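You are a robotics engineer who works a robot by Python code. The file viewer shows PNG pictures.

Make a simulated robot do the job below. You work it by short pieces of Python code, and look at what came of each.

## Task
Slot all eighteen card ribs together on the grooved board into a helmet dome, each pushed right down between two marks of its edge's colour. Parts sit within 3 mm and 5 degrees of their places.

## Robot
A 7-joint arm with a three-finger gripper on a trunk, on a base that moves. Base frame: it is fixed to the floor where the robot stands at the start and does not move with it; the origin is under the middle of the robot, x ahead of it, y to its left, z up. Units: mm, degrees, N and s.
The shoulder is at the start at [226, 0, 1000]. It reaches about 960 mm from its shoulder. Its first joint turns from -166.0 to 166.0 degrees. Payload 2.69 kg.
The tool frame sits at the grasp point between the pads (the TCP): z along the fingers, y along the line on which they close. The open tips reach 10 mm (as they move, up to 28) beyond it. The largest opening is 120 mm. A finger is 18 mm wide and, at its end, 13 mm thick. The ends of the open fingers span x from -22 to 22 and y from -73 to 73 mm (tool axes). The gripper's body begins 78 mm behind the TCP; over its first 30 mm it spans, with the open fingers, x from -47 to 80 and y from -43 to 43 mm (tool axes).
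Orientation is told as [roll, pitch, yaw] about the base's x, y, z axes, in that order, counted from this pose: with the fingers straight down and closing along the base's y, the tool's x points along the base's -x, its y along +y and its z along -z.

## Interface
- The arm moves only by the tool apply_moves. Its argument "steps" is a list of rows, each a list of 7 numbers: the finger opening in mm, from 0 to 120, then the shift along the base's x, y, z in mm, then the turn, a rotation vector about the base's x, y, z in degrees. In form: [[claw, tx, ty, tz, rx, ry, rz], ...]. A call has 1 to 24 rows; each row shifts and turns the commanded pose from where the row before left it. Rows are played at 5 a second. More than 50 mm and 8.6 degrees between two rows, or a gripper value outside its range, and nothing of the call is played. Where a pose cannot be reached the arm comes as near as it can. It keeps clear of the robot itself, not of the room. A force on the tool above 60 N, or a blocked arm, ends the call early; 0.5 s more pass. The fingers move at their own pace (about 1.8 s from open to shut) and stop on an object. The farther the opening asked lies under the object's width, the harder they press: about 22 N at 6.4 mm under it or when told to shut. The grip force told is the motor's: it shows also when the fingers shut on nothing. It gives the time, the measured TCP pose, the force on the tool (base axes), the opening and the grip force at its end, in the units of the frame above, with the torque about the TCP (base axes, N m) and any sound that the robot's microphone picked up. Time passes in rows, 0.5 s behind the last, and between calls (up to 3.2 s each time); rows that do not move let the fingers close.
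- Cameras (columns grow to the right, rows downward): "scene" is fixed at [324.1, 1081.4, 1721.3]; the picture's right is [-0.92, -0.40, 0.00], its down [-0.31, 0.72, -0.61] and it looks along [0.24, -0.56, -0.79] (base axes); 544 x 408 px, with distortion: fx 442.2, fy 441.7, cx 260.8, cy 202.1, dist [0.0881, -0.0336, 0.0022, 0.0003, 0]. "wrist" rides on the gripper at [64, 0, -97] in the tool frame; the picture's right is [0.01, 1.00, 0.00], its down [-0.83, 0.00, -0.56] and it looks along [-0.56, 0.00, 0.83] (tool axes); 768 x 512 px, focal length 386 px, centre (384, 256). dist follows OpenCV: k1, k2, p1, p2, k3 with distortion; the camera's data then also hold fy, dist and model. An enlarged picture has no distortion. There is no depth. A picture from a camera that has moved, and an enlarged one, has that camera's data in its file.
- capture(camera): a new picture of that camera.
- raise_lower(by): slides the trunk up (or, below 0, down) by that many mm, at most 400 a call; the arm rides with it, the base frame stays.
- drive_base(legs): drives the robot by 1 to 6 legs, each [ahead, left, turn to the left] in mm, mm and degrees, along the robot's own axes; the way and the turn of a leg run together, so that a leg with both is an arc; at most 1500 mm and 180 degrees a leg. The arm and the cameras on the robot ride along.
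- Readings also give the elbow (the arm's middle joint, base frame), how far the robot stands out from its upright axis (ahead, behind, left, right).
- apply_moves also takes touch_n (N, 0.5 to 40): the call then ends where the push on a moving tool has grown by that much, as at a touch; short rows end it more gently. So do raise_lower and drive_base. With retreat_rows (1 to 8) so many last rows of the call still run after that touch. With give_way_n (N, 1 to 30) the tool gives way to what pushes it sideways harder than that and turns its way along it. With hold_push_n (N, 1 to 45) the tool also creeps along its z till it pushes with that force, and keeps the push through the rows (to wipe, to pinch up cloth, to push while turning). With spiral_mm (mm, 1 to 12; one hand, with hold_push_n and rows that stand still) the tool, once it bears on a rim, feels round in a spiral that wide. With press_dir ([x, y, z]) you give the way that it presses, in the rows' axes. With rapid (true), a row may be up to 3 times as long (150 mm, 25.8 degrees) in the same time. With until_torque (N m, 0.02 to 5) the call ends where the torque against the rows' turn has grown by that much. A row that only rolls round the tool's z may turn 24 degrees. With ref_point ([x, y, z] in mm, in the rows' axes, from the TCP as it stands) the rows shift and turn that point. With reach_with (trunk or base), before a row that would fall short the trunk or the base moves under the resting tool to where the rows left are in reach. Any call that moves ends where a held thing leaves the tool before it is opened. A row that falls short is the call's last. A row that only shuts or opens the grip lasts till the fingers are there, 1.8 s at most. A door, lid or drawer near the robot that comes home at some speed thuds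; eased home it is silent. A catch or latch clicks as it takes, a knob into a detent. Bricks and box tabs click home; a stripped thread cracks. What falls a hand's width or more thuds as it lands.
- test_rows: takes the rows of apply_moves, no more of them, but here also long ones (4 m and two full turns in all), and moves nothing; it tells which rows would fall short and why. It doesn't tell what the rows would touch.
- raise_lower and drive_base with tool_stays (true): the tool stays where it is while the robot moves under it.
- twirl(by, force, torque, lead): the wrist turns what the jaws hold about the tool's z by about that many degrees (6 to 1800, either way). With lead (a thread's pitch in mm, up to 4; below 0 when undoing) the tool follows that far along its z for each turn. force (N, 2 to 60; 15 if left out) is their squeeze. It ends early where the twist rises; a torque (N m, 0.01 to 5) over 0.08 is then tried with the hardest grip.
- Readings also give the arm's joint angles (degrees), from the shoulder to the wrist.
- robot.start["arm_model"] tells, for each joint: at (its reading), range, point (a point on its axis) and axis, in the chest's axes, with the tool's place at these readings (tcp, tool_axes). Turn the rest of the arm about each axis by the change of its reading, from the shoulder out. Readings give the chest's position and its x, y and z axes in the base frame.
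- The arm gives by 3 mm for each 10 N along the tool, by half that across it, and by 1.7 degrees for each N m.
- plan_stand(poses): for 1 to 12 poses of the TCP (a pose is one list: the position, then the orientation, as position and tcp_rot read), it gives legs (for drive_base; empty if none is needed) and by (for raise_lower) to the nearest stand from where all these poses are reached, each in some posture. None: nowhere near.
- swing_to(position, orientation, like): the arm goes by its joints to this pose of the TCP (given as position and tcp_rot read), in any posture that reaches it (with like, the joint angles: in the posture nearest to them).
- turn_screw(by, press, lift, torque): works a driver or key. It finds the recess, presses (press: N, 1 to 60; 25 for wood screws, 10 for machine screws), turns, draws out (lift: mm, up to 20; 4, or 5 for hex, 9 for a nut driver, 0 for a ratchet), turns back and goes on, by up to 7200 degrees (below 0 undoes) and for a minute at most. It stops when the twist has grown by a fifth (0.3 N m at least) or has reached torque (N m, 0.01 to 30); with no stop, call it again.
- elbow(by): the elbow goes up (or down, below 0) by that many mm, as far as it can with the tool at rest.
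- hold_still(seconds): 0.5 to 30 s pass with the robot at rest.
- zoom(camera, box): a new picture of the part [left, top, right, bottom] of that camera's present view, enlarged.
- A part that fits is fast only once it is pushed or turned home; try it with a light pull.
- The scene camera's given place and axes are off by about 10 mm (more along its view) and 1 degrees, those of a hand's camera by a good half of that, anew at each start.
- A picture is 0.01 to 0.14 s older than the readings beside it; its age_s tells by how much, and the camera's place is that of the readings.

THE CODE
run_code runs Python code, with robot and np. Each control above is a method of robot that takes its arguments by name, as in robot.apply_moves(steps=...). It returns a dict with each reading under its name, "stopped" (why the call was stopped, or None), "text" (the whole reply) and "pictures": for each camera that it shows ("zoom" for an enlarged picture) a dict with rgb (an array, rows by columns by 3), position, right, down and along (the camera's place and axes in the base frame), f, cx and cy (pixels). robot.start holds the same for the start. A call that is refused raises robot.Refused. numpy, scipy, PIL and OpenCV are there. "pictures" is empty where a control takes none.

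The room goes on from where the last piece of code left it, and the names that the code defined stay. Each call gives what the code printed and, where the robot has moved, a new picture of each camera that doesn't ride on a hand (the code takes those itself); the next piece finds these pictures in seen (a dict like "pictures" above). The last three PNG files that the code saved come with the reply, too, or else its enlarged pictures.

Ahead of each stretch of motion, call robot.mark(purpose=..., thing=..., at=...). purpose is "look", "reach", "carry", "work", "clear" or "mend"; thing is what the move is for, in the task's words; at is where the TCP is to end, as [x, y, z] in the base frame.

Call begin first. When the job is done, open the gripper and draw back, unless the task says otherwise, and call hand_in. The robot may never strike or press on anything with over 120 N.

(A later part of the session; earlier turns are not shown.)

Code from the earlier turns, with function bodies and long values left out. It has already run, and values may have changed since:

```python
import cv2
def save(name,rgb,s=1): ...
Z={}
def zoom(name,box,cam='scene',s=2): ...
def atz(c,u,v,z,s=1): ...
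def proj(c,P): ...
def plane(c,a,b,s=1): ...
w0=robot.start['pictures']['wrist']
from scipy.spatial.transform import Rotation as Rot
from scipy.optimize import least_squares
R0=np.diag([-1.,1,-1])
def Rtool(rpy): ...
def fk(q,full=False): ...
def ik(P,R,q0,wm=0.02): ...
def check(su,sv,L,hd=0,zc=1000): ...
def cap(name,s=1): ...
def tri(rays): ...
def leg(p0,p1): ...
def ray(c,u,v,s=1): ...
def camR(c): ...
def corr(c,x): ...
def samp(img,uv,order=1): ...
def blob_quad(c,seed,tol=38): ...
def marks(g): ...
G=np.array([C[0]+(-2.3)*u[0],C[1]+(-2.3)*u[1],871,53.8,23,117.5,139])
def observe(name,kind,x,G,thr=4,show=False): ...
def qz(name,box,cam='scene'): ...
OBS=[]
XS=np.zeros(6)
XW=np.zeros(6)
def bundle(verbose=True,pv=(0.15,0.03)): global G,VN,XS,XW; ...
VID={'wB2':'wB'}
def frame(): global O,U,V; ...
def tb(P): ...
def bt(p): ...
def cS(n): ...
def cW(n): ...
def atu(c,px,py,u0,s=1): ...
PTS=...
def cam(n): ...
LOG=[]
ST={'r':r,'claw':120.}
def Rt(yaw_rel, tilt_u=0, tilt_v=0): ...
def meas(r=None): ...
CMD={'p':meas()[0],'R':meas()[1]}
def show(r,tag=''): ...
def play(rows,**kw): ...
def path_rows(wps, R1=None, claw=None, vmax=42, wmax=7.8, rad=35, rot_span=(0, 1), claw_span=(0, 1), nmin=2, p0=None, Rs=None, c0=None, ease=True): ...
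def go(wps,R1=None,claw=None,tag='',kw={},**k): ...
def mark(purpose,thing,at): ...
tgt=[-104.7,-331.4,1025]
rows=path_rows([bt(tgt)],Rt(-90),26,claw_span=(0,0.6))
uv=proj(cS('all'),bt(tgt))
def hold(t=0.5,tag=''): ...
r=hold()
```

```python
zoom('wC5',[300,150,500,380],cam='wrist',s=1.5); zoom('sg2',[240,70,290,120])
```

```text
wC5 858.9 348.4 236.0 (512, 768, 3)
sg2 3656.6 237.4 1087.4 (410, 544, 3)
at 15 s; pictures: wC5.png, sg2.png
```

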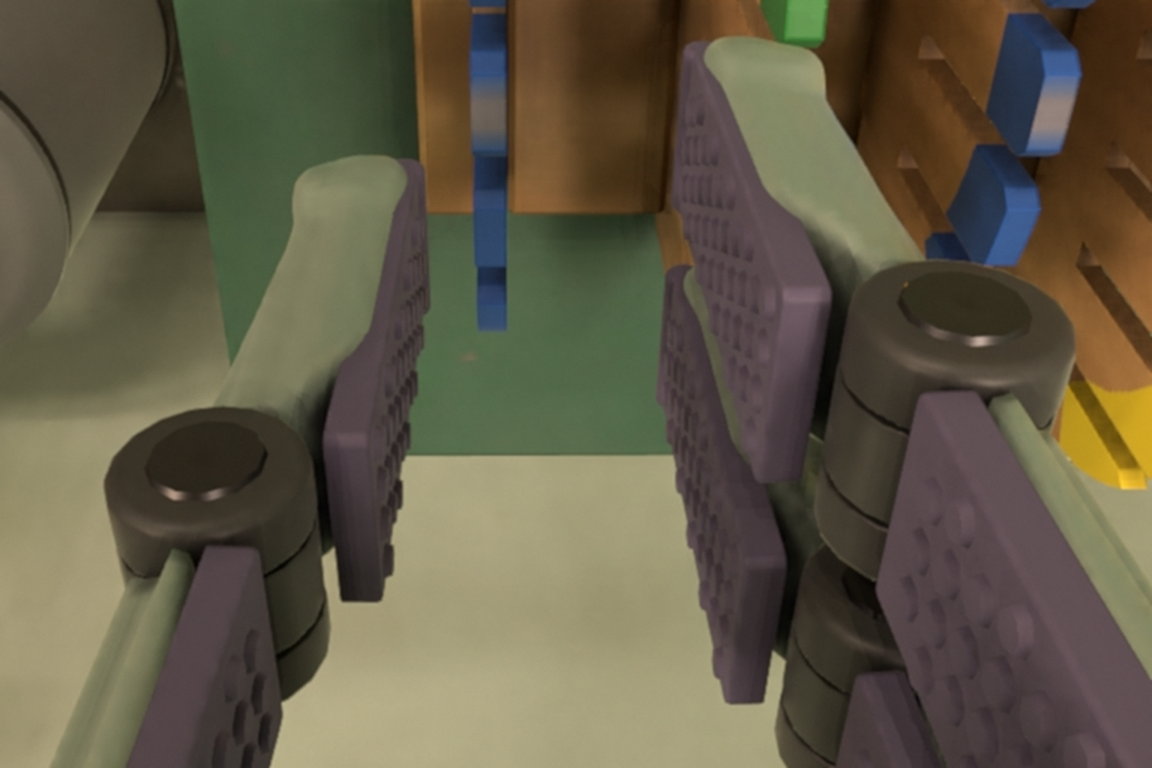

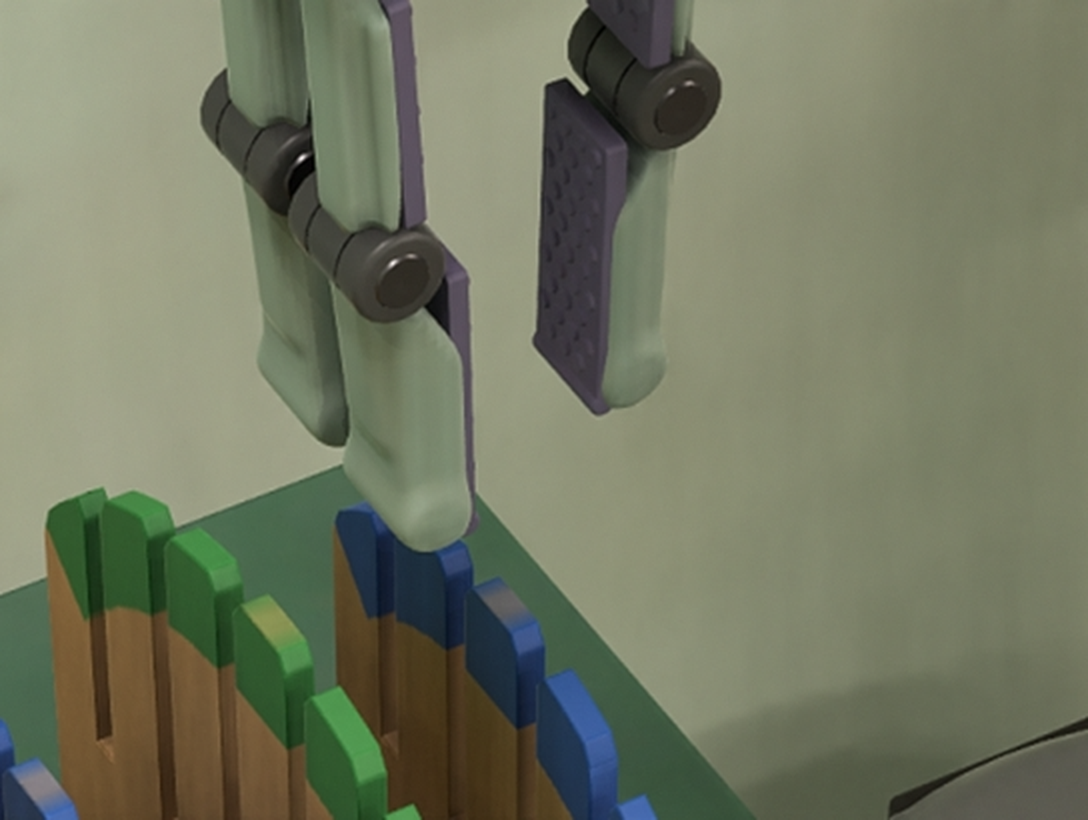

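```python
for k,o in dict(b1top=('wC3',284,708,1.5),b2top=('wC3',926,708,1.5),y1top=('wC4',868,525,1.5),g2top=('wC4',1063,503,1.5),b1sh=('wC3',258,233,1.5),g1sh=('wC3',636,3,1.5),rack=('wC3',176,84,1.5)).items(): PTS[k].append(o)
FP={'th_tip_n':[('wC5',421,163,1.5),('sg2',598,414,2)],'th_tip_f':[('wC5',430,311,1.5),('sg2',534,343,2)],'th_up':[('wC5',366,435,1.5),('sg2',607,150,2)],
'f_tip':[('wC5',686,47,1.5),('sg2',478,527,2)],'f_up':[('wC5',783,292,1.5),('sg2',468,275,2)],'th_cap':[('wC5',205,461,1.5),('sg2',681,109,2)],'f_cap':[('wC5',965,307,1.5),('sg2',404,283,2)]}
PTS.update(FP)
VID.update({'wB1':'wB','wB3':'wB','wC3':'wC','wC4':'wC','wC5':'wC'})
def bundle(verbose=True,pv=(0.7,0.07)):
    global G,XS,XW,VN,P3
    wn=sorted({VID.get(o[0],o[0]) for o in OBS if o[1]=='w'}|{VID.get(o[0],o[0]) for L in PTS.values() for o in L if o[0][0]=='w'})
    names=sorted({o[0] for o in OBS}|{o[0] for L in PTS.values() for o in L})
    byn={n:(np.array([o[2] for o in OBS if o[0]==n],int),np.array([o[3] for o in OBS if o[0]==n]).reshape(-1,2)) for n in names}
    def f(p,parts=False):
        g=p[:7];xs=p[7:13];xw=p[13:19];vn=p[19:].reshape(-1,6);M=marks(g);res={};cs={}
        for n in names:
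            c=cs[n]=corr(Z[n],xs) if n[0]!='w' else corr(Z[n],xw+vn[wn.index(VID.get(n,n))])
            k,uv=byn[n]
            if len(k): res[n]=((proj(c,M[k])-uv)*((M[k]-c['position'])@c['along']/c['f'])[:,None]).ravel()/0.1
        P3={}
        for k,L in PTS.items():
            rs=[ray(cs[n],a,b,s) for n,a,b,s in L];P,_=tri(rs);P3[k]=P
            res['pt_'+k]=np.concatenate([np.cross(P-o,d) for o,d in rs])/0.3
        if parts: return res,P3
        return np.r_[np.concatenate(list(res.values())),xs[:3]/10,xs[3:]/1,xw[:3]/5,xw[3:]/0.6,(vn[:,:3]/pv[0]).ravel(),(vn[:,3:]/pv[1]).ravel(),(g[4]-22)/PITCH_SD]
    r=least_squares(f,np.r_[G,XS,XW,np.zeros(6*len(wn))],loss='soft_l1',f_scale=2,x_scale='jac')
    G=r.x[:7];XS=r.x[7:13];XW=r.x[13:19];VN=dict(zip(wn,r.x[19:].reshape(-1,6)));frame()
    sd=np.sqrt(np.diag(np.linalg.inv(r.jac.T@r.jac)));res,P3=f(r.x,True)
    if verbose:
      with np.printoptions(precision=2):
        print('G',G,sd[:7]);print('XS',XS,sd[7:13]);print('XW',XW,sd[13:19])
        for n in wn: print(n,VN[n])
        print({n:round(float(np.sqrt((v_**2).mean())),1) for n,v_ in res.items()})
PITCH_SD=1
bundle()
def tcp_from_cam(c):
    # nominal mount
    Rc=camR(c);R=Rc@MR.T; return np.array(c['position'])-R@MP,R
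MP=np.array([64,0,-97.]);MR=camR(dict(right=[0.0059,1,0.0],down=[-0.831,0.005,-0.556],along=[-0.556,0.003,0.831]))
Pc,Rc=tcp_from_cam(Z['wC3']);print('tcp cam',tb(Pc),Rot.from_matrix(Rc@R0.T).as_euler('xyz',degrees=True))
for k,P in P3.items(): print(k,tb(P),Rc.T@(P-Pc) if k in FP else '')
```

```text
G [470.51 562.97 873.34  53.2   22.09 112.48 132.57] [3.24 3.59 6.3  0.42 0.21 1.06 1.25]
XS [-2.28 -7.01 14.91 -1.43 -0.21  0.22] [6.64 5.14 9.9  0.03 0.25 0.33]
XW [-4.81 -4.89 -5.18 -0.94  0.56  0.43] [1.27 3.34 4.49 0.1  0.26 0.35]
wB [-0.09  0.    0.06 -0.    0.   -0.13]
wC [ 0.01 -0.09 -0.15 -0.01  0.    0.14]
{'sb0': 1.0, 'sb1': 0.9, 'sb2': 0.9, 'sb3': 0.8, 'sb4': 1.3, 'sb5': 0.8, 'wB2': 0.8, 'pt_b1top': 0.6, 'pt_g1top': 1.4, 'pt_g1foot': 0.0, 'pt_b1sh': 0.5, 'pt_g1sh': 0.4, 'pt_b2top': 1.1, 'pt_y1top': 1.0, 'pt_g2top': 0.6, 'pt_r1top': 0.3, 'pt_o1top': 0.1, 'pt_y2top': 0.1, 'pt_o2top': 0.7, 'pt_r2top': 0.1, 'pt_rack': 0.3, 'pt_rackfoot': 0.5, 'pt_th_tip_n': 0.6, 'pt_th_tip_f': 0.7, 'pt_th_up': 0.4, 'pt_f_tip': 0.2, 'pt_f_up': 0.2, 'pt_th_cap': 0.1, 'pt_f_cap': 0.4}
tcp cam [ -98.4 -326.4 1025.4] [  0.   -0.3 -36.8]
b1top [-105.2 -331.8  955.1] 
g1top [ -64.7 -332.2  969.6] 
g1foot [ -67.8 -258.6  858.2] 
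b1sh [-107.9 -281.8  935.5] 
g1sh [ -67.6 -259.6  935.4] 
b2top [ -25.3 -331.9  955.1] 
y1top [  14.9 -331.4  978.7] 
g2top [  54.7 -331.6  969.8] 
r1top [  95.1 -331.6  986. ] 
o1top [ 135.4 -331.4  983.3] 
y2top [ 175.  -331.1  978.3] 
o2top [ 215.4 -331.7  983.1] 
r2top [ 255.6 -331.3  985.7] 
rack [-121.  -271.2  873.6] 
rackfoot [-121.7 -271.3  851.8] 
th_tip_n [-112.3 -316.2 1000.5] [ 10.3 -13.9  24.9]
th_tip_f [-112.1 -334.6 1000.8] [ -8.1 -13.6  24.7]
th_up [-113.8 -316.1 1047.3] [ 10.3 -15.4 -22. ]
f_tip [ -85.1 -303.8 1000. ] [22.7 13.4 25.3]
f_up [ -83.6 -303.6 1046.4] [ 22.7  14.8 -21.1]
th_cap [-125.4 -315.5 1050.5] [ 10.8 -27.  -25.2]
f_cap [ -72.3 -301.9 1050.9] [ 24.4  26.1 -25.7]
at 15 s; pictures: none, as the robot has not moved
```

```python
def cam(n):
    if n[0]=='w': return corr(Z[n],XW+VN.get(VID.get(n,n),0))
    return corr(Z[n],XS)
def rect(n,o,a,b,ra,rb,res=0.1,c=None):
    # picture n resampled on plane o + s*a + t*b (table coords); rows=t (descending), cols=s
    c=c or cam(n);s=np.arange(ra[0],ra[1],res)+res/2;t=np.arange(rb[1],rb[0],-res)-res/2
    P=np.array(o,float)+s[None,:,None]*np.array(a,float)+t[:,None,None]*np.array(b,float)
    uv=proj(c,bt(P.reshape(-1,3))).reshape(len(t),len(s),2).astype(np.float32)-0.5
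    return cv2.remap(np.ascontiguousarray(Z[n]['rgb']).astype(np.uint8),uv[...,0],uv[...,1],cv2.INTER_CUBIC)
def ticks(im,ra,rb,res,step=10):
    im=im.copy()
    for s in np.arange(np.ceil(ra[0]/step)*step,ra[1],step):
        x=int(round((s-ra[0])/res));cv2.line(im,(x,0),(x,8),(255,255,255),1);cv2.putText(im,'%d'%s,(x-10,20),0,0.35,(255,255,255),1)
    for t in np.arange(np.ceil(rb[0]/step)*step,rb[1],step):
        y=int(round((rb[1]-t)/res));cv2.line(im,(0,y),(8,y),(255,255,255),1);cv2.putText(im,'%d'%t,(10,y+4),0,0.35,(255,255,255),1)
    return im
for i,(n,ra,rb) in enumerate([('sb3',(0,115),(40,125)),('sb5',(-60,55),(-125,-40)),('wB2',(-115,-35),(-125,-30))]):
    save('r%d.png'%i,ticks(rect(n,[0,0,G[2]],[1,0,0],[0,1,0],ra,rb),ra,rb,0.1))
```

```text
at 15 s; pictures: r0.png, r1.png, r2.png
```

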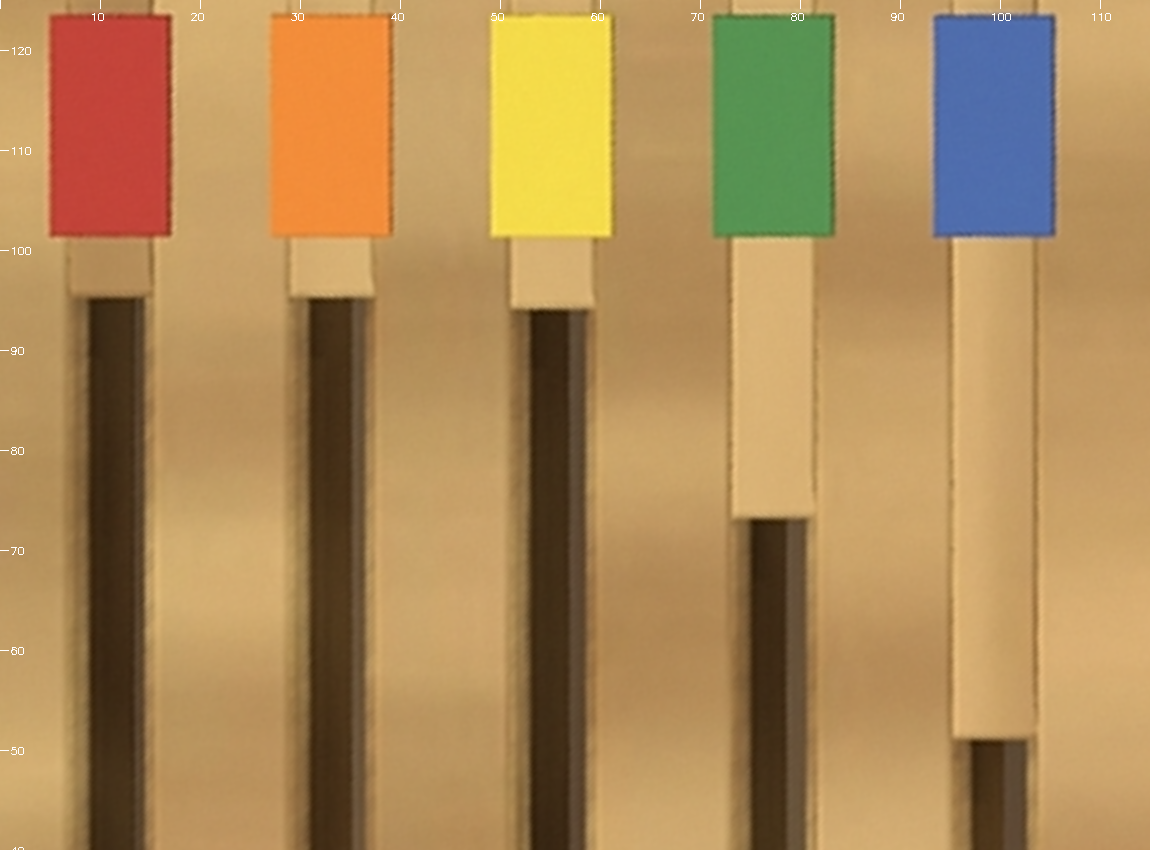

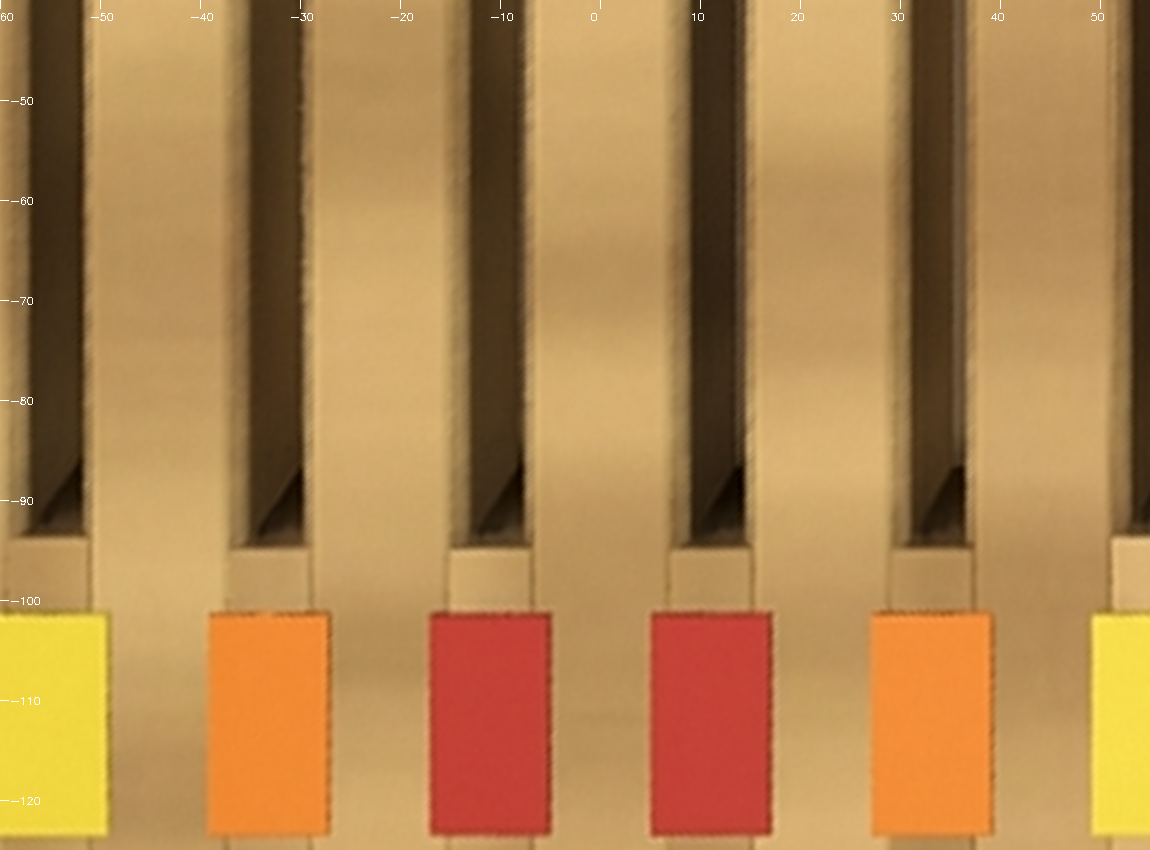

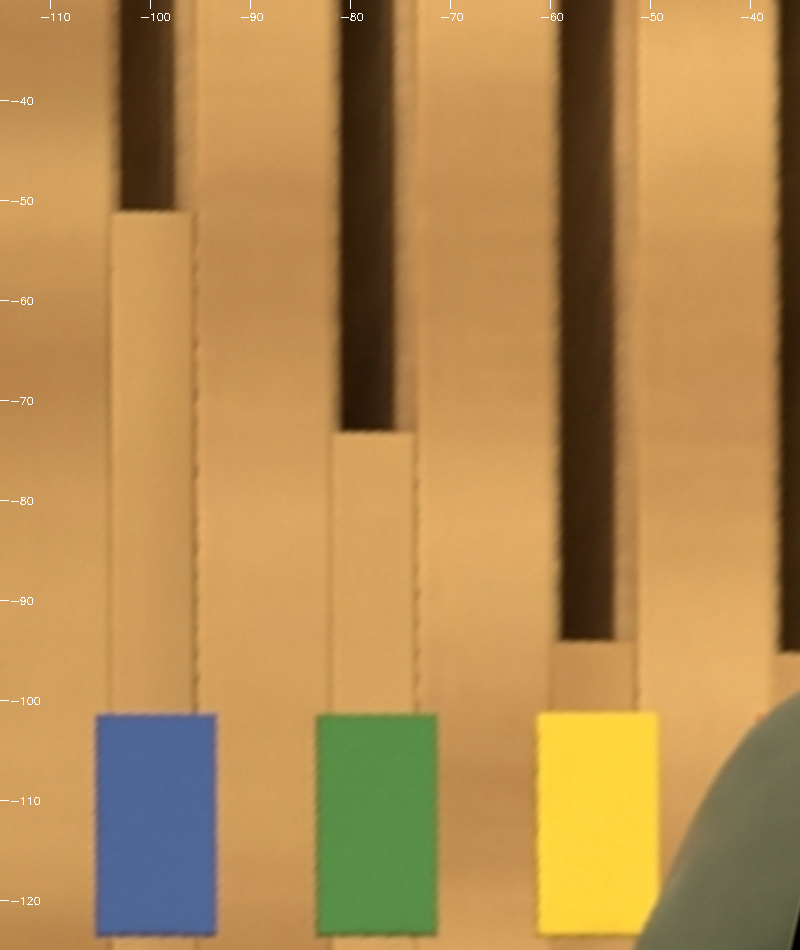

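```python
PITCH_SD=0.01; bundle()
for k,P in P3.items(): print(k,tb(P),end='; ')
# nominal mount from reading pairs
pairs=[(robot.start['position'],robot.start['tcp_rot'],w0),([622.9,228.0,1100.1],[-0.1,0.1,40.2],Z['wB']),([672.9,291.2,1027],[0.05,-0.35,-36.75],Z['wC2'])]
def mount():
    global MR,MP
    MR=Rot.from_matrix([Rtool(e).T@camR(c) for p,e,c in pairs]).mean().as_matrix()
    D=np.array([(camR(c)@MR.T).T@(np.array(c['position'])-p) for p,e,c in pairs]); return D
print(mount(),MR.round(4).tolist())
def vp(name=None):
    c=robot.capture(camera='wrist')['pictures']['wrist']
    if name: Z[name]=c
    P,R=tcp_from_cam(c); return tb(P),R
def ang(R,yaw):
    d=np.degrees(Rot.from_matrix(R@Rt(yaw).T).as_rotvec()); return np.round([d@U,d@V,d[2]],2)
def sync():
    # re-anchor the commanded-pose bookkeeping on the camera-derived pose (free air only)
    L=[tcp_from_cam(robot.capture(camera='wrist')['pictures']['wrist']) for i in range(3)]
    CMD['p']=np.mean([l[0] for l in L],0);CMD['R']=Rot.from_matrix([l[1] for l in L]).mean().as_matrix()
    return tb(CMD['p']),CMD['R']
p,R=sync();print(p,ang(R,-90).tolist())
Pc,Rc=CMD['p'],CMD['R']
for k in FP: print(k,Rc.T@(P3[k]-Pc))
```

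```text
G [471.38 561.63 874.68  53.2   22.   112.03 132.03] [2.54 1.79 5.42 0.42 0.01 0.07 0.08]
XS [-2.22 -8.64 18.78 -1.43 -0.21  0.22] [6.62 3.4  4.39 0.03 0.25 0.33]
XW [-4.91 -4.37 -5.06 -0.94  0.55  0.42] [1.25 3.1  4.51 0.1  0.26 0.35]
wB [-0.09 -0.05  0.16 -0.    0.   -0.13]
wC [ 0.   -0.03 -0.25 -0.01  0.    0.14]
{'sb0': 1.0, 'sb1': 0.9, 'sb2': 0.9, 'sb3': 0.8, 'sb4': 1.3, 'sb5': 0.8, 'wB2': 0.9, 'pt_b1top': 0.6, 'pt_g1top': 1.4, 'pt_g1foot': 0.0, 'pt_b1sh': 0.4, 'pt_g1sh': 0.4, 'pt_b2top': 1.1, 'pt_y1top': 1.0, 'pt_g2top': 0.5, 'pt_r1top': 0.3, 'pt_o1top': 0.1, 'pt_y2top': 0.1, 'pt_o2top': 0.7, 'pt_r2top': 0.1, 'pt_rack': 0.3, 'pt_rackfoot': 0.5, 'pt_th_tip_n': 0.6, 'pt_th_tip_f': 0.7, 'pt_th_up': 0.4, 'pt_f_tip': 0.2, 'pt_f_up': 0.2, 'pt_th_cap': 0.1, 'pt_f_cap': 0.4}
b1top [-104.7 -330.5  956.2]; g1top [ -64.4 -330.8  970.6]; g1foot [ -67.6 -257.6  859.6]; b1sh [-107.4 -280.7  936.6]; g1sh [ -67.3 -258.6  936.5]; b2top [ -25.2 -330.5  956.1]; y1top [  14.8 -330.1  979.6]; g2top [  54.5 -330.3  970.8]; r1top [  94.7 -330.3  986.9]; o1top [ 134.8 -330.1  984.2]; y2top [ 174.3 -329.8  979.2]; o2top [ 214.5 -330.4  984. ]; r2top [ 254.6 -329.9  986.6]; rack [-120.5 -270.1  874.9]; rackfoot [-121.2 -270.2  853.2]; th_tip_n [-111.9 -314.9 1001.3]; th_tip_f [-111.6 -333.2 1001.6]; th_up [-113.3 -314.7 1048. ]; f_tip [ -84.7 -302.6 1000.9]; f_up [ -83.3 -302.4 1047.1]; th_cap [-124.9 -314.2 1051.2]; f_cap [ -72.  -300.7 1051.6]; [[ 63.6  -0.8 -96.4]
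 [ 62.4   0.9 -97.4]
 [ 62.4  -2.  -95.4]] [[0.0048, -0.8312, -0.556], [1.0, 0.0042, 0.0024], [0.0003, -0.556, 0.8312]]
[ -97.8 -324.9 1025.4] [-0.27, -0.03, 0.07]
th_tip_n [ 10.1 -14.1  24. ]
th_tip_f [ -8.2 -13.8  23.8]
th_up [ 10.1 -15.5 -22.7]
f_tip [22.5 13.1 24.4]
f_up [ 22.4  14.6 -21.8]
th_cap [ 10.7 -27.  -25.9]
f_cap [ 24.1  25.8 -26.3]
at 15 s; pictures: none, as the robot has not moved
```

```python
tgt=[-104.3,-330.8,958]
mark('reach','blue rib',tgt)
r=go([[-104.3,-330.8,1000],tgt],Rt(-90),18,vmax=25,rad=20)
p,R=vp('wD');print(p,ang(R,-90).tolist()); save('wD.png',Z['wD']['rgb']); zoom('sg3',[235,80,295,160])
```

```text
t 16.7 P [-102.3 -330.3  958.7] cmd [-104.3 -330.8  958. ] rot [0.2, -0.2, -36.6] F [1.1 0.5 1. ] T [-0.05, -0.02, -0.02] w 18.1 g 0.0 stop None []
[-102.9 -330.5  957.9] [-0.15, -0.13, 0.02]
sg3 2275.1 250.2 626.1 (410, 544, 3)
at 17 s; pictures: scene, wD.png, sg3.png
```

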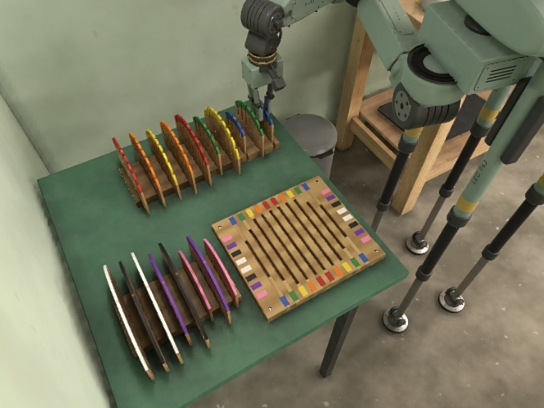

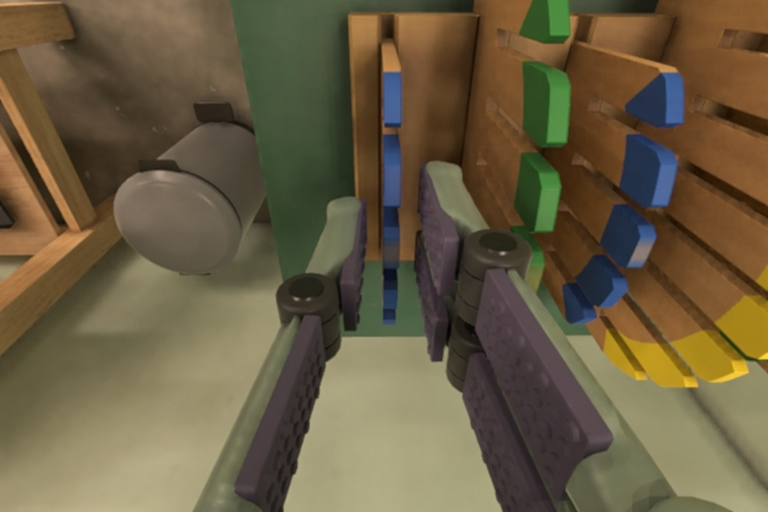

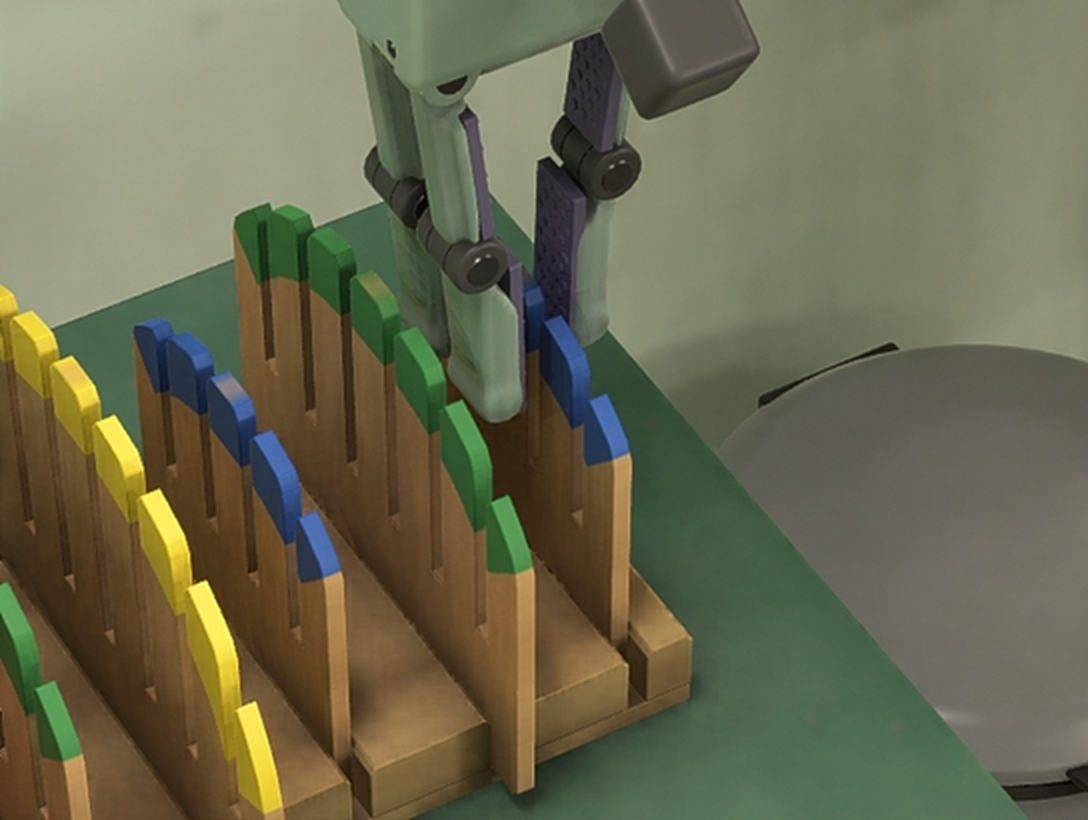

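```python
RU=[-104.7+39.93*k for k in range(10)];RV=-330.4;RZ=859.6
def face(n,u0,ra,rb,res=0.125): return ticks(rect(n,[u0,RV,RZ],[0,1,0],[0,0,1],ra,rb,res),ra,rb,res)
a=face('wB1',RU[0]-2.5,(-60,60),(0,105));save('r0.png',a)
a=face('wB1',RU[1]-2.5,(-80,80),(-5,120),0.14);save('r1.png',a)
a=face('wC4',RU[3]-2.5,(-100,60),(30,130),0.14);save('r2.png',a)
```

```text
at 17 s; pictures: r0.png, r1.png, r2.png
```

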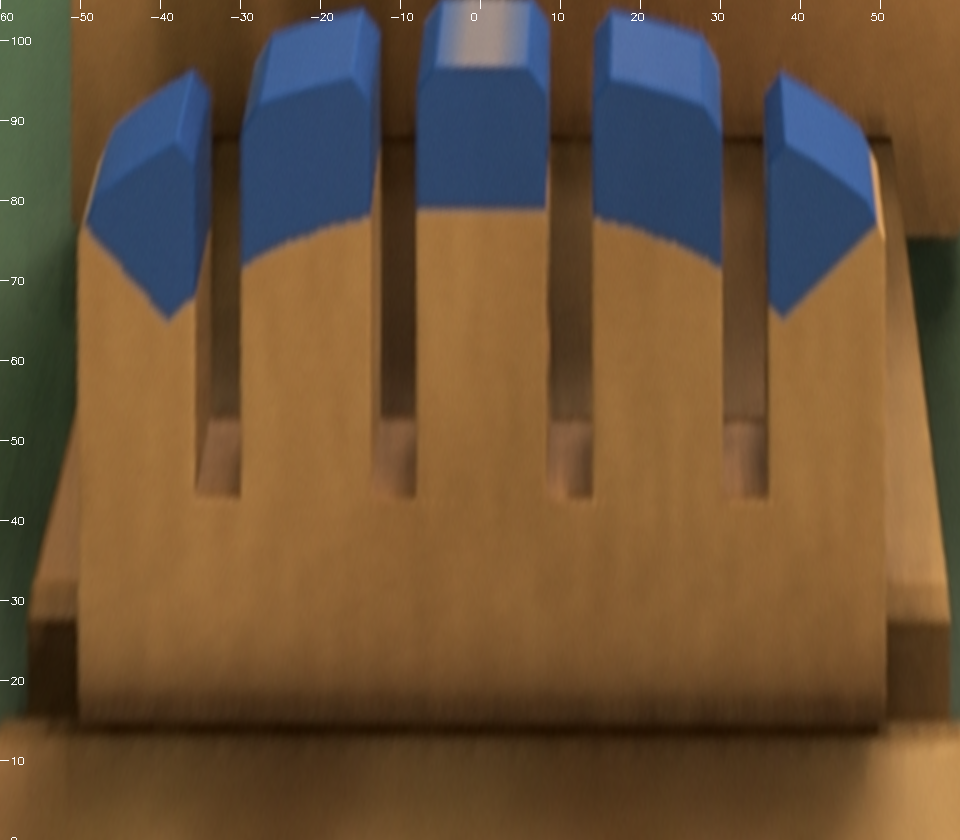

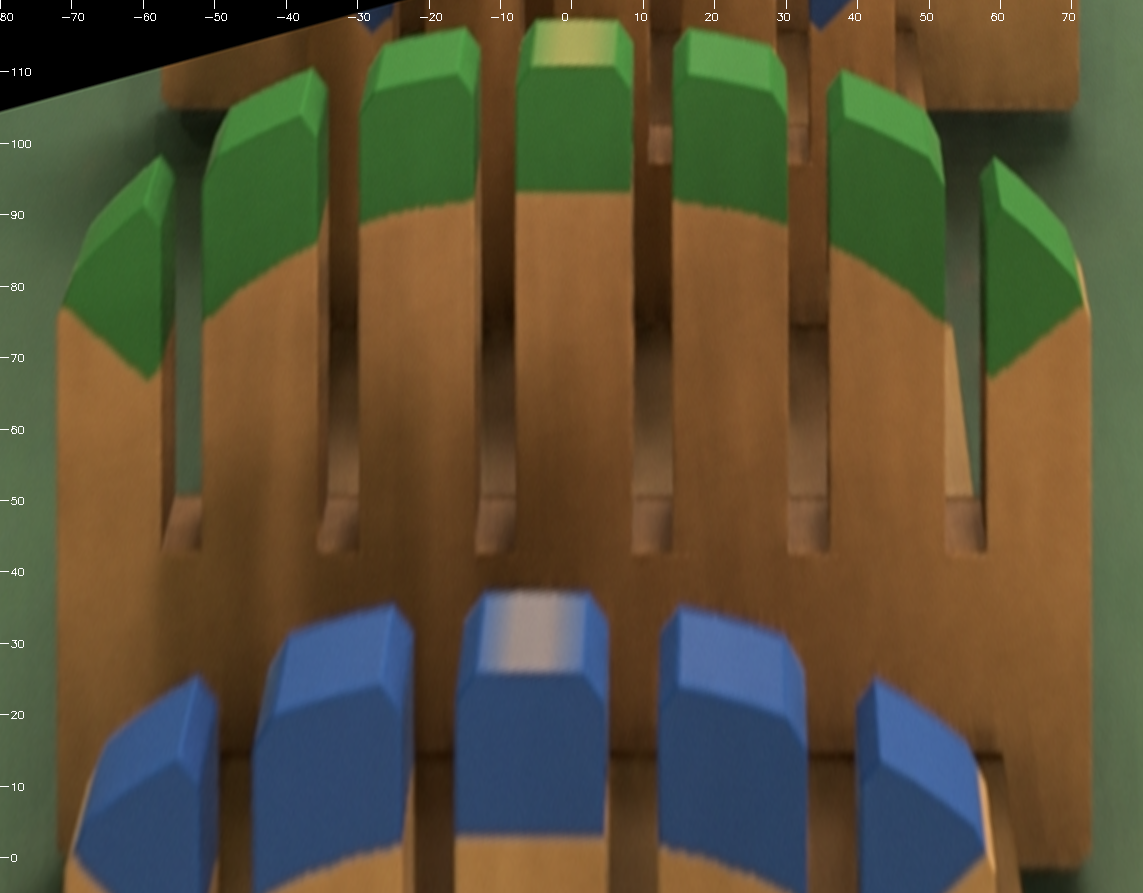

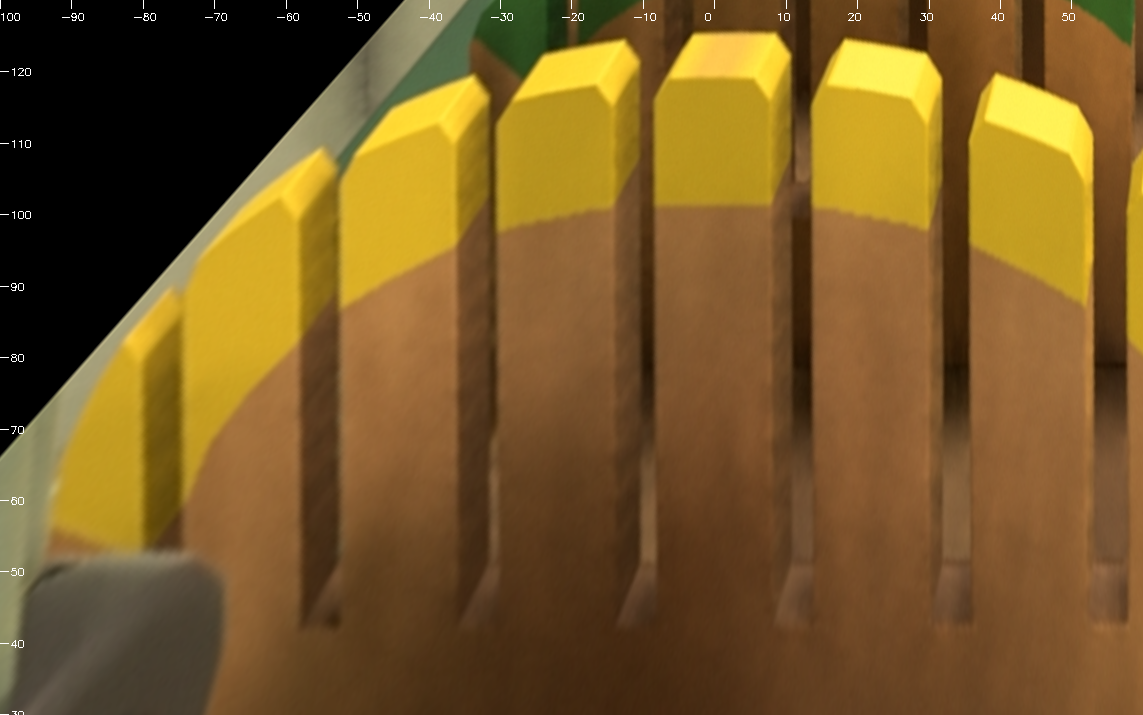

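```python
zoom('wD1',[290,0,690,340],cam='wrist',s=1); qz('wD2',[330,0,460,200],'wrist')
mark('reach','blue rib',tgt)
r=play([[0,0,0,0,0,0,0]]*2);show(r)
p,R=vp('wE');print(p,ang(R,-90).tolist()); zoom('wE1',[290,0,690,340],cam='wrist',s=1.5); zoom('sg4',[235,80,295,160])
```

```text
wD1 581.0 224.4 385.5 (512, 768, 3)
 t 17.6 P [-102.3 -330.3  958.6] cmd [-104.3 -330.8  958. ] rot [0.2, -0.2, -36.6] F [-0.4 -0.6  0.3] T [0.01, 0.02, -0.01] w 4.9 g 20.7 stop None []
[-102.9 -330.5  957.9] [-0.15, -0.13, 0.02]
wE1 581.0 224.4 385.5 (512, 768, 3)
sg4 2275.1 250.2 626.1 (410, 544, 3)
at 18 s; pictures: scene, wD1.png, wE1.png, sg4.png
```

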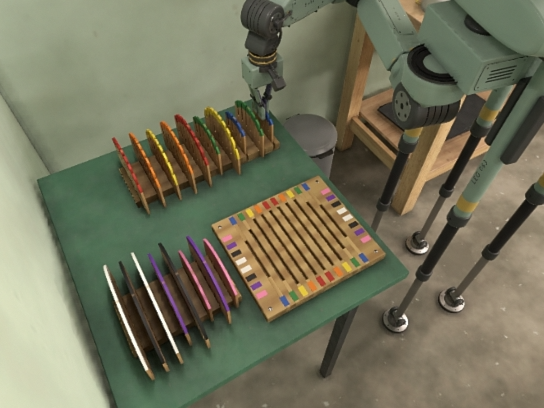

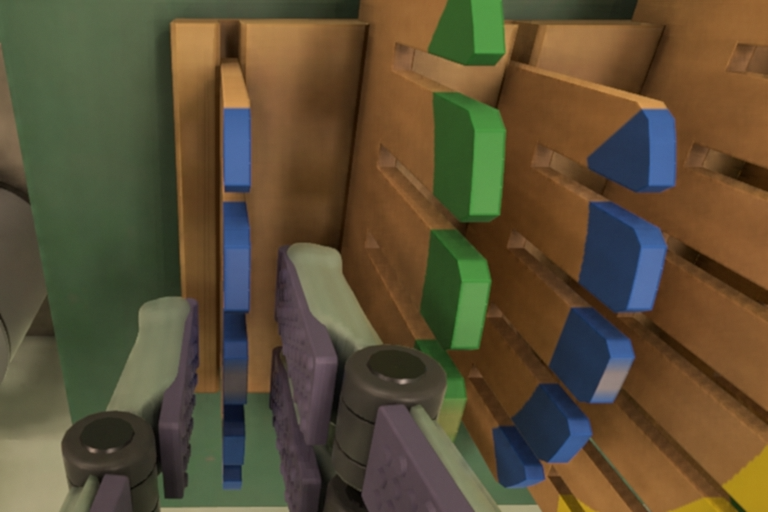

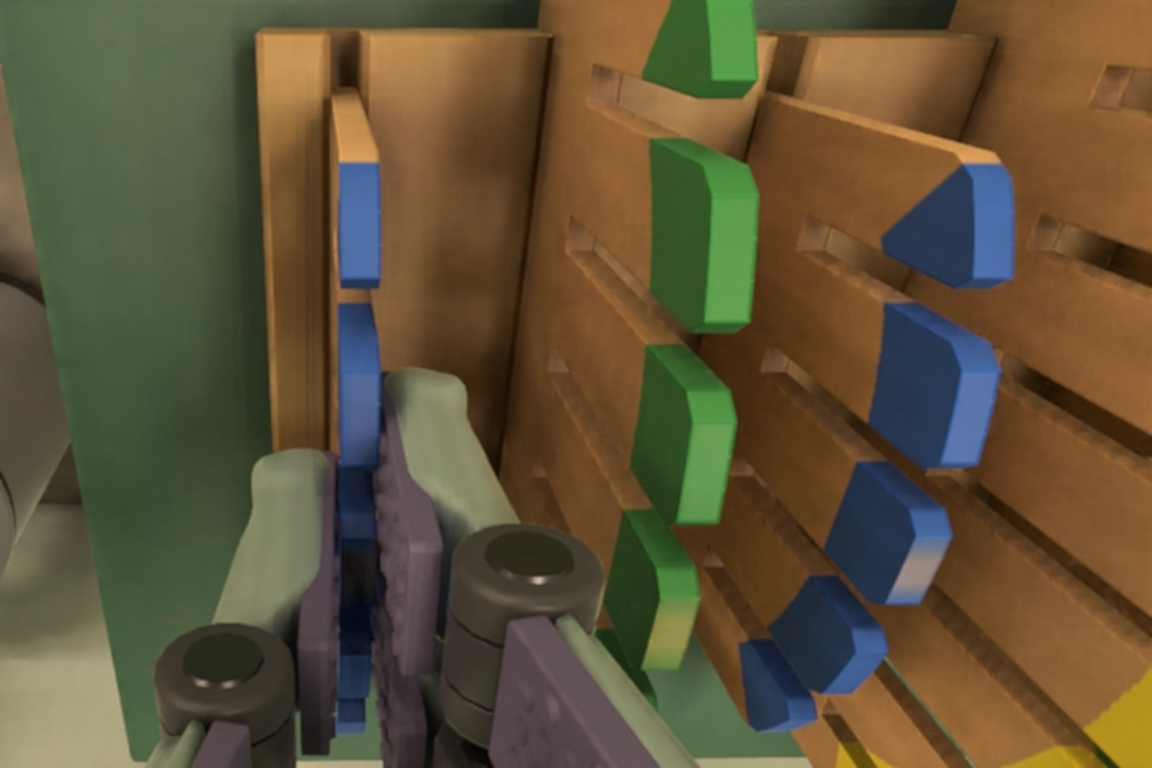

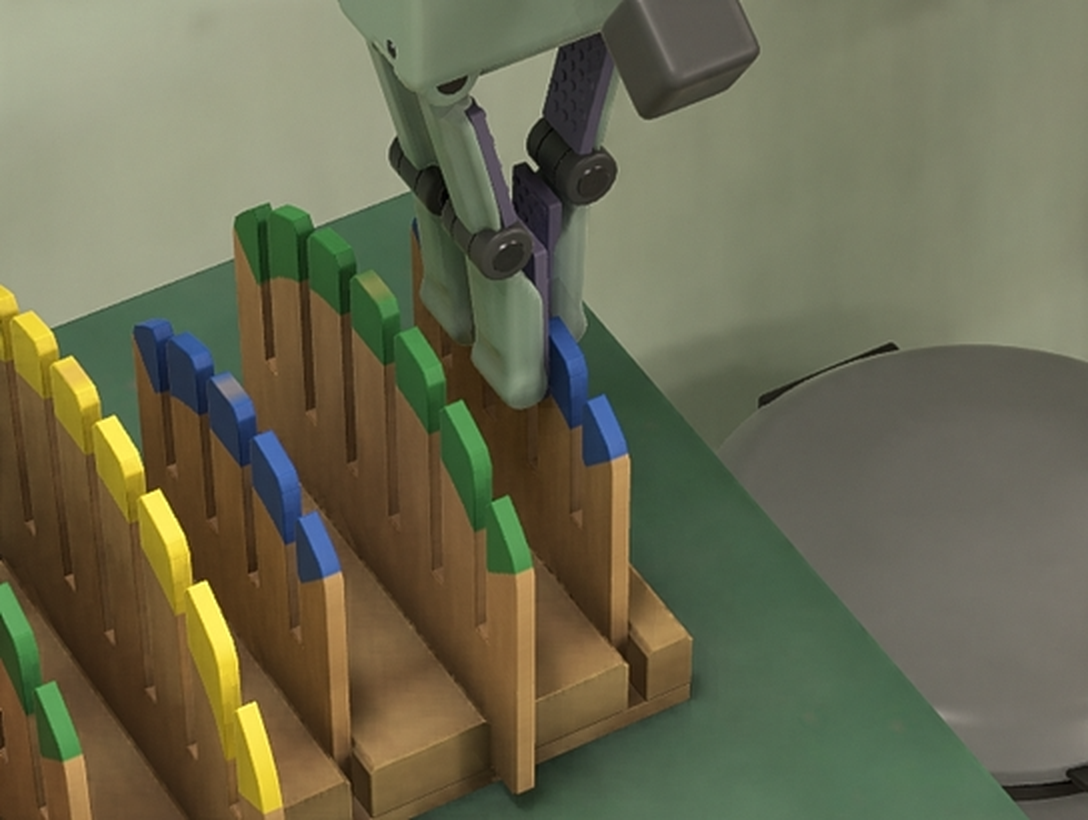

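```python
qz('wE2',[330,0,460,200],'wrist')
tgt=[-99,-0.4,983]
mark('carry','blue rib',[-99,-0.4,959])
r=go([[-104.3,-330.8,1015],[-99,-0.4,1005],tgt],Rt(-90),0,vmax=40,rad=[30,18])
p,R=vp('wF');print(p,ang(R,-90).tolist()); save('wF.png',Z['wF']['rgb'],1.5); 
def sbox(P,w=90,h=68):
    c=corr(robot.start['pictures']['scene'],XS);P=bt(P)-c['position'];x=(P@c['right'])/(P@c['along']);y=(P@c['down'])/(P@c['along']);r2=x*x+y*y;k=1+0.0881*r2-0.0336*r2*r2
    a=260.8+442.2*x*k;b=202.1+441.7*y*k
    a=np.clip(a,w/2,544-w/2);b=np.clip(b,h/2,408-h/2)
    return [int(a-w/2),int(b-h/2),int(a-w/2)+w,int(b-h/2)+h]
zoom('sF',sbox([-99,20,910],100,76))
```

```text
t 20.6 P [-97.   -0.4 982.9] cmd [-99.   -0.4 983. ] rot [-0.2, 0.1, -36.7] F [ 1.  -0.4 -0.7] T [0.01, 0.02, 0.0] w 4.9 g 21.2 stop None []
[-97.8   0.6 983.4] [0.08, 0.09, 0.04]
sF 2385.3 -152.5 124.7 (410, 544, 3)
at 21 s; pictures: scene, wF.png, sF.png
```

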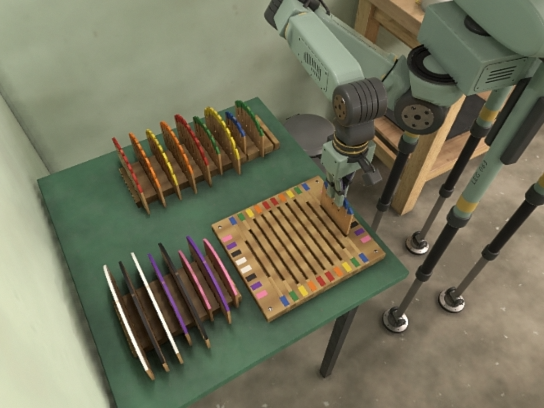

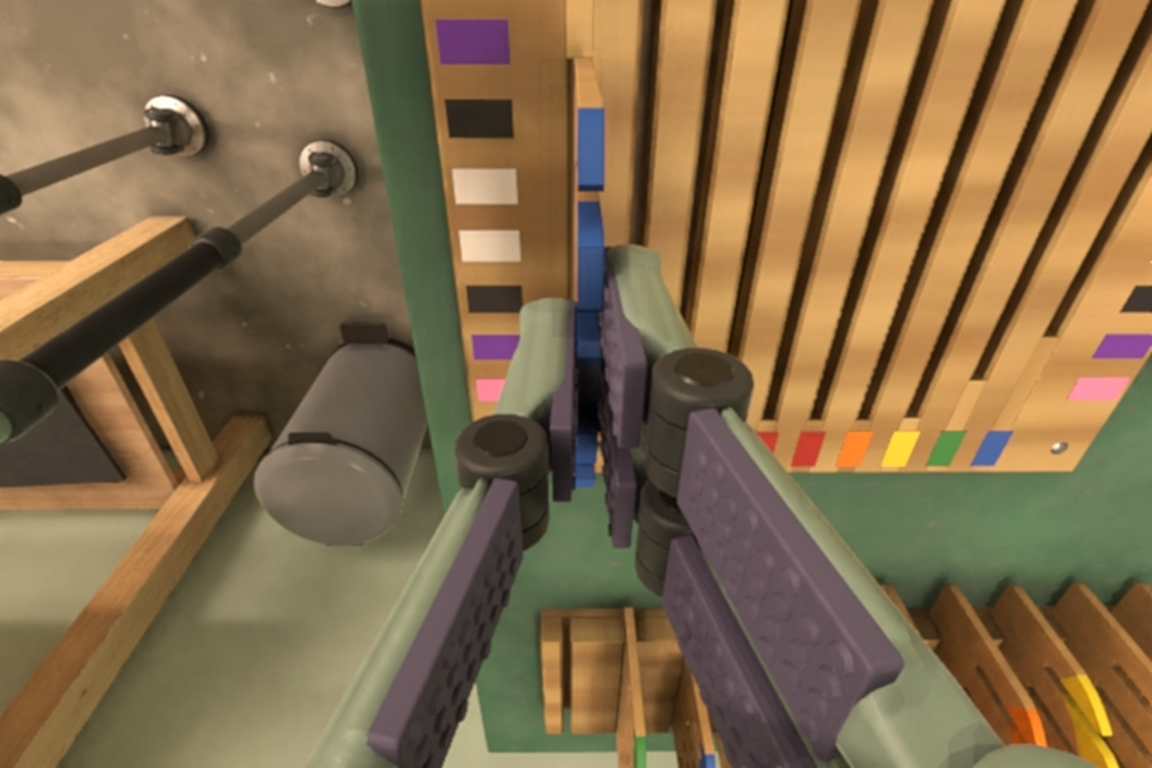

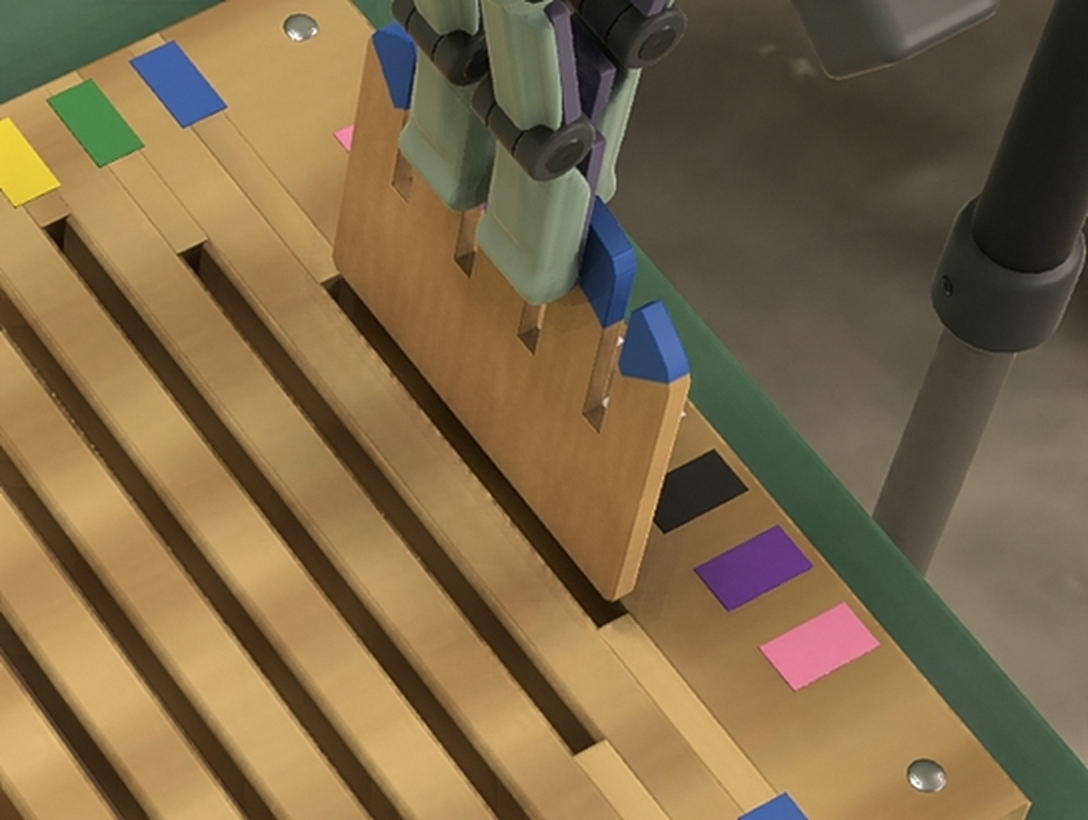

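```python
def observe(name,kind,x,G,show=False,store=True):
    c=Z[name];cc=corr(c,x);M=marks(G);uv=proj(cc,M);out=[]
    for k in range(36):
        if (M[k]-cc['position'])@cc['along']<30: continue
        try: b=blob_quad(c,uv[k])
        except Exception: b=None
        if b is None: continue
        Q=np.array([atz(cc,*p,G[2]) for p in b[1]]);d=sorted(np.linalg.norm(Q-np.roll(Q,1,0),axis=1))
        if not(11.3<d[0] and d[1]<12.8 and 21<d[2] and d[3]<23.2 and d[1]-d[0]<0.6 and d[3]-d[2]<0.7): 
            if show: print('rej',k,np.array(d))
            continue
        out.append((name,kind,k,b[0]))
        if show: print(k,np.array(d),tb(atz(cc,*b[0],G[2]))-tb(M[k]))
    if store: OBS.extend(out)
    return out
qz('wF1',[270,0,400,280],'wrist');qz('wF2',[500,200,768,340],'wrist');qz('wF3',[330,0,460,200],'wrist')
VID.update(wF1='wF',wF2='wF',wF3='wF')
observe('wF1','w',XW,G,True);observe('wF2','w',XW,G,True)
bundle()
for k in ['b1top','r2top','g1foot','th_tip_n','f_tip']: print(k,tb(P3[k]))
```

```text
rej 20 [18.9 32.2 40.9 50.9]
rej 21 [12.1 13.  16.2 20.9]
22 [12.  12.  21.8 21.8] [-0.   1.2  0. ]
rej 23 [12.1 12.7 16.3 19.3]
24 [12.  12.2 22.1 22.1] [-0.2  1.1  0. ]
25 [11.8 11.9 21.8 21.9] [-0.  1.  0.]
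26 [11.9 12.  22.  22. ] [-0.2  1.   0. ]
5 [12.1 12.2 22.1 22.3] [-0.3  1.5  0. ]
6 [11.8 12.1 21.8 21.8] [-0.3  1.4  0. ]
7 [11.8 12.1 21.7 21.8] [-0.3  1.1  0. ]
8 [12.3 12.3 22.1 22.2] [-0.4  1.5  0. ]
9 [12.1 12.2 22.1 22.1] [-0.4  1.4  0. ]
28 [11.9 12.  21.8 21.9] [-0.2  1.1  0. ]
G [471.21 561.74 874.69  53.25  22.   112.02 132.05] [1.01 0.97 5.41 0.17 0.01 0.07 0.07]
XS [-1.95 -8.55 18.62 -1.44 -0.22  0.18] [2.61 3.39 4.33 0.03 0.11 0.14]
XW [-4.48 -4.21 -5.16 -0.98  0.51  0.37] [1.01 3.07 4.5  0.08 0.13 0.15]
wB [-0.08 -0.07  0.19  0.03  0.02 -0.13]
wC [-0.01 -0.42 -0.45  0.    0.01  0.14]
wF [ 0.01  0.41  0.15 -0.04 -0.02  0.  ]
{'sb0': 1.0, 'sb1': 0.9, 'sb2': 0.9, 'sb3': 0.8, 'sb4': 1.2, 'sb5': 0.8, 'wB2': 0.8, 'wF1': 0.6, 'wF2': 0.8, 'pt_b1top': 0.6, 'pt_g1top': 1.4, 'pt_g1foot': 0.0, 'pt_b1sh': 0.4, 'pt_g1sh': 0.4, 'pt_b2top': 1.1, 'pt_y1top': 1.0, 'pt_g2top': 0.5, 'pt_r1top': 0.3, 'pt_o1top': 0.1, 'pt_y2top': 0.2, 'pt_o2top': 0.8, 'pt_r2top': 0.1, 'pt_rack': 0.3, 'pt_rackfoot': 0.5, 'pt_th_tip_n': 0.6, 'pt_th_tip_f': 0.7, 'pt_th_up': 0.4, 'pt_f_tip': 0.2, 'pt_f_up': 0.2, 'pt_th_cap': 0.1, 'pt_f_cap': 0.4}
b1top [-104.7 -330.4  956.2]
r2top [ 254.6 -329.8  986.7]
g1foot [ -67.5 -257.5  859.7]
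th_tip_n [-111.8 -314.8 1001.5]
f_tip [ -84.6 -302.4 1001. ]
at 21 s; pictures: 072_zoom.png, 073_zoom.png, 074_zoom.png
```

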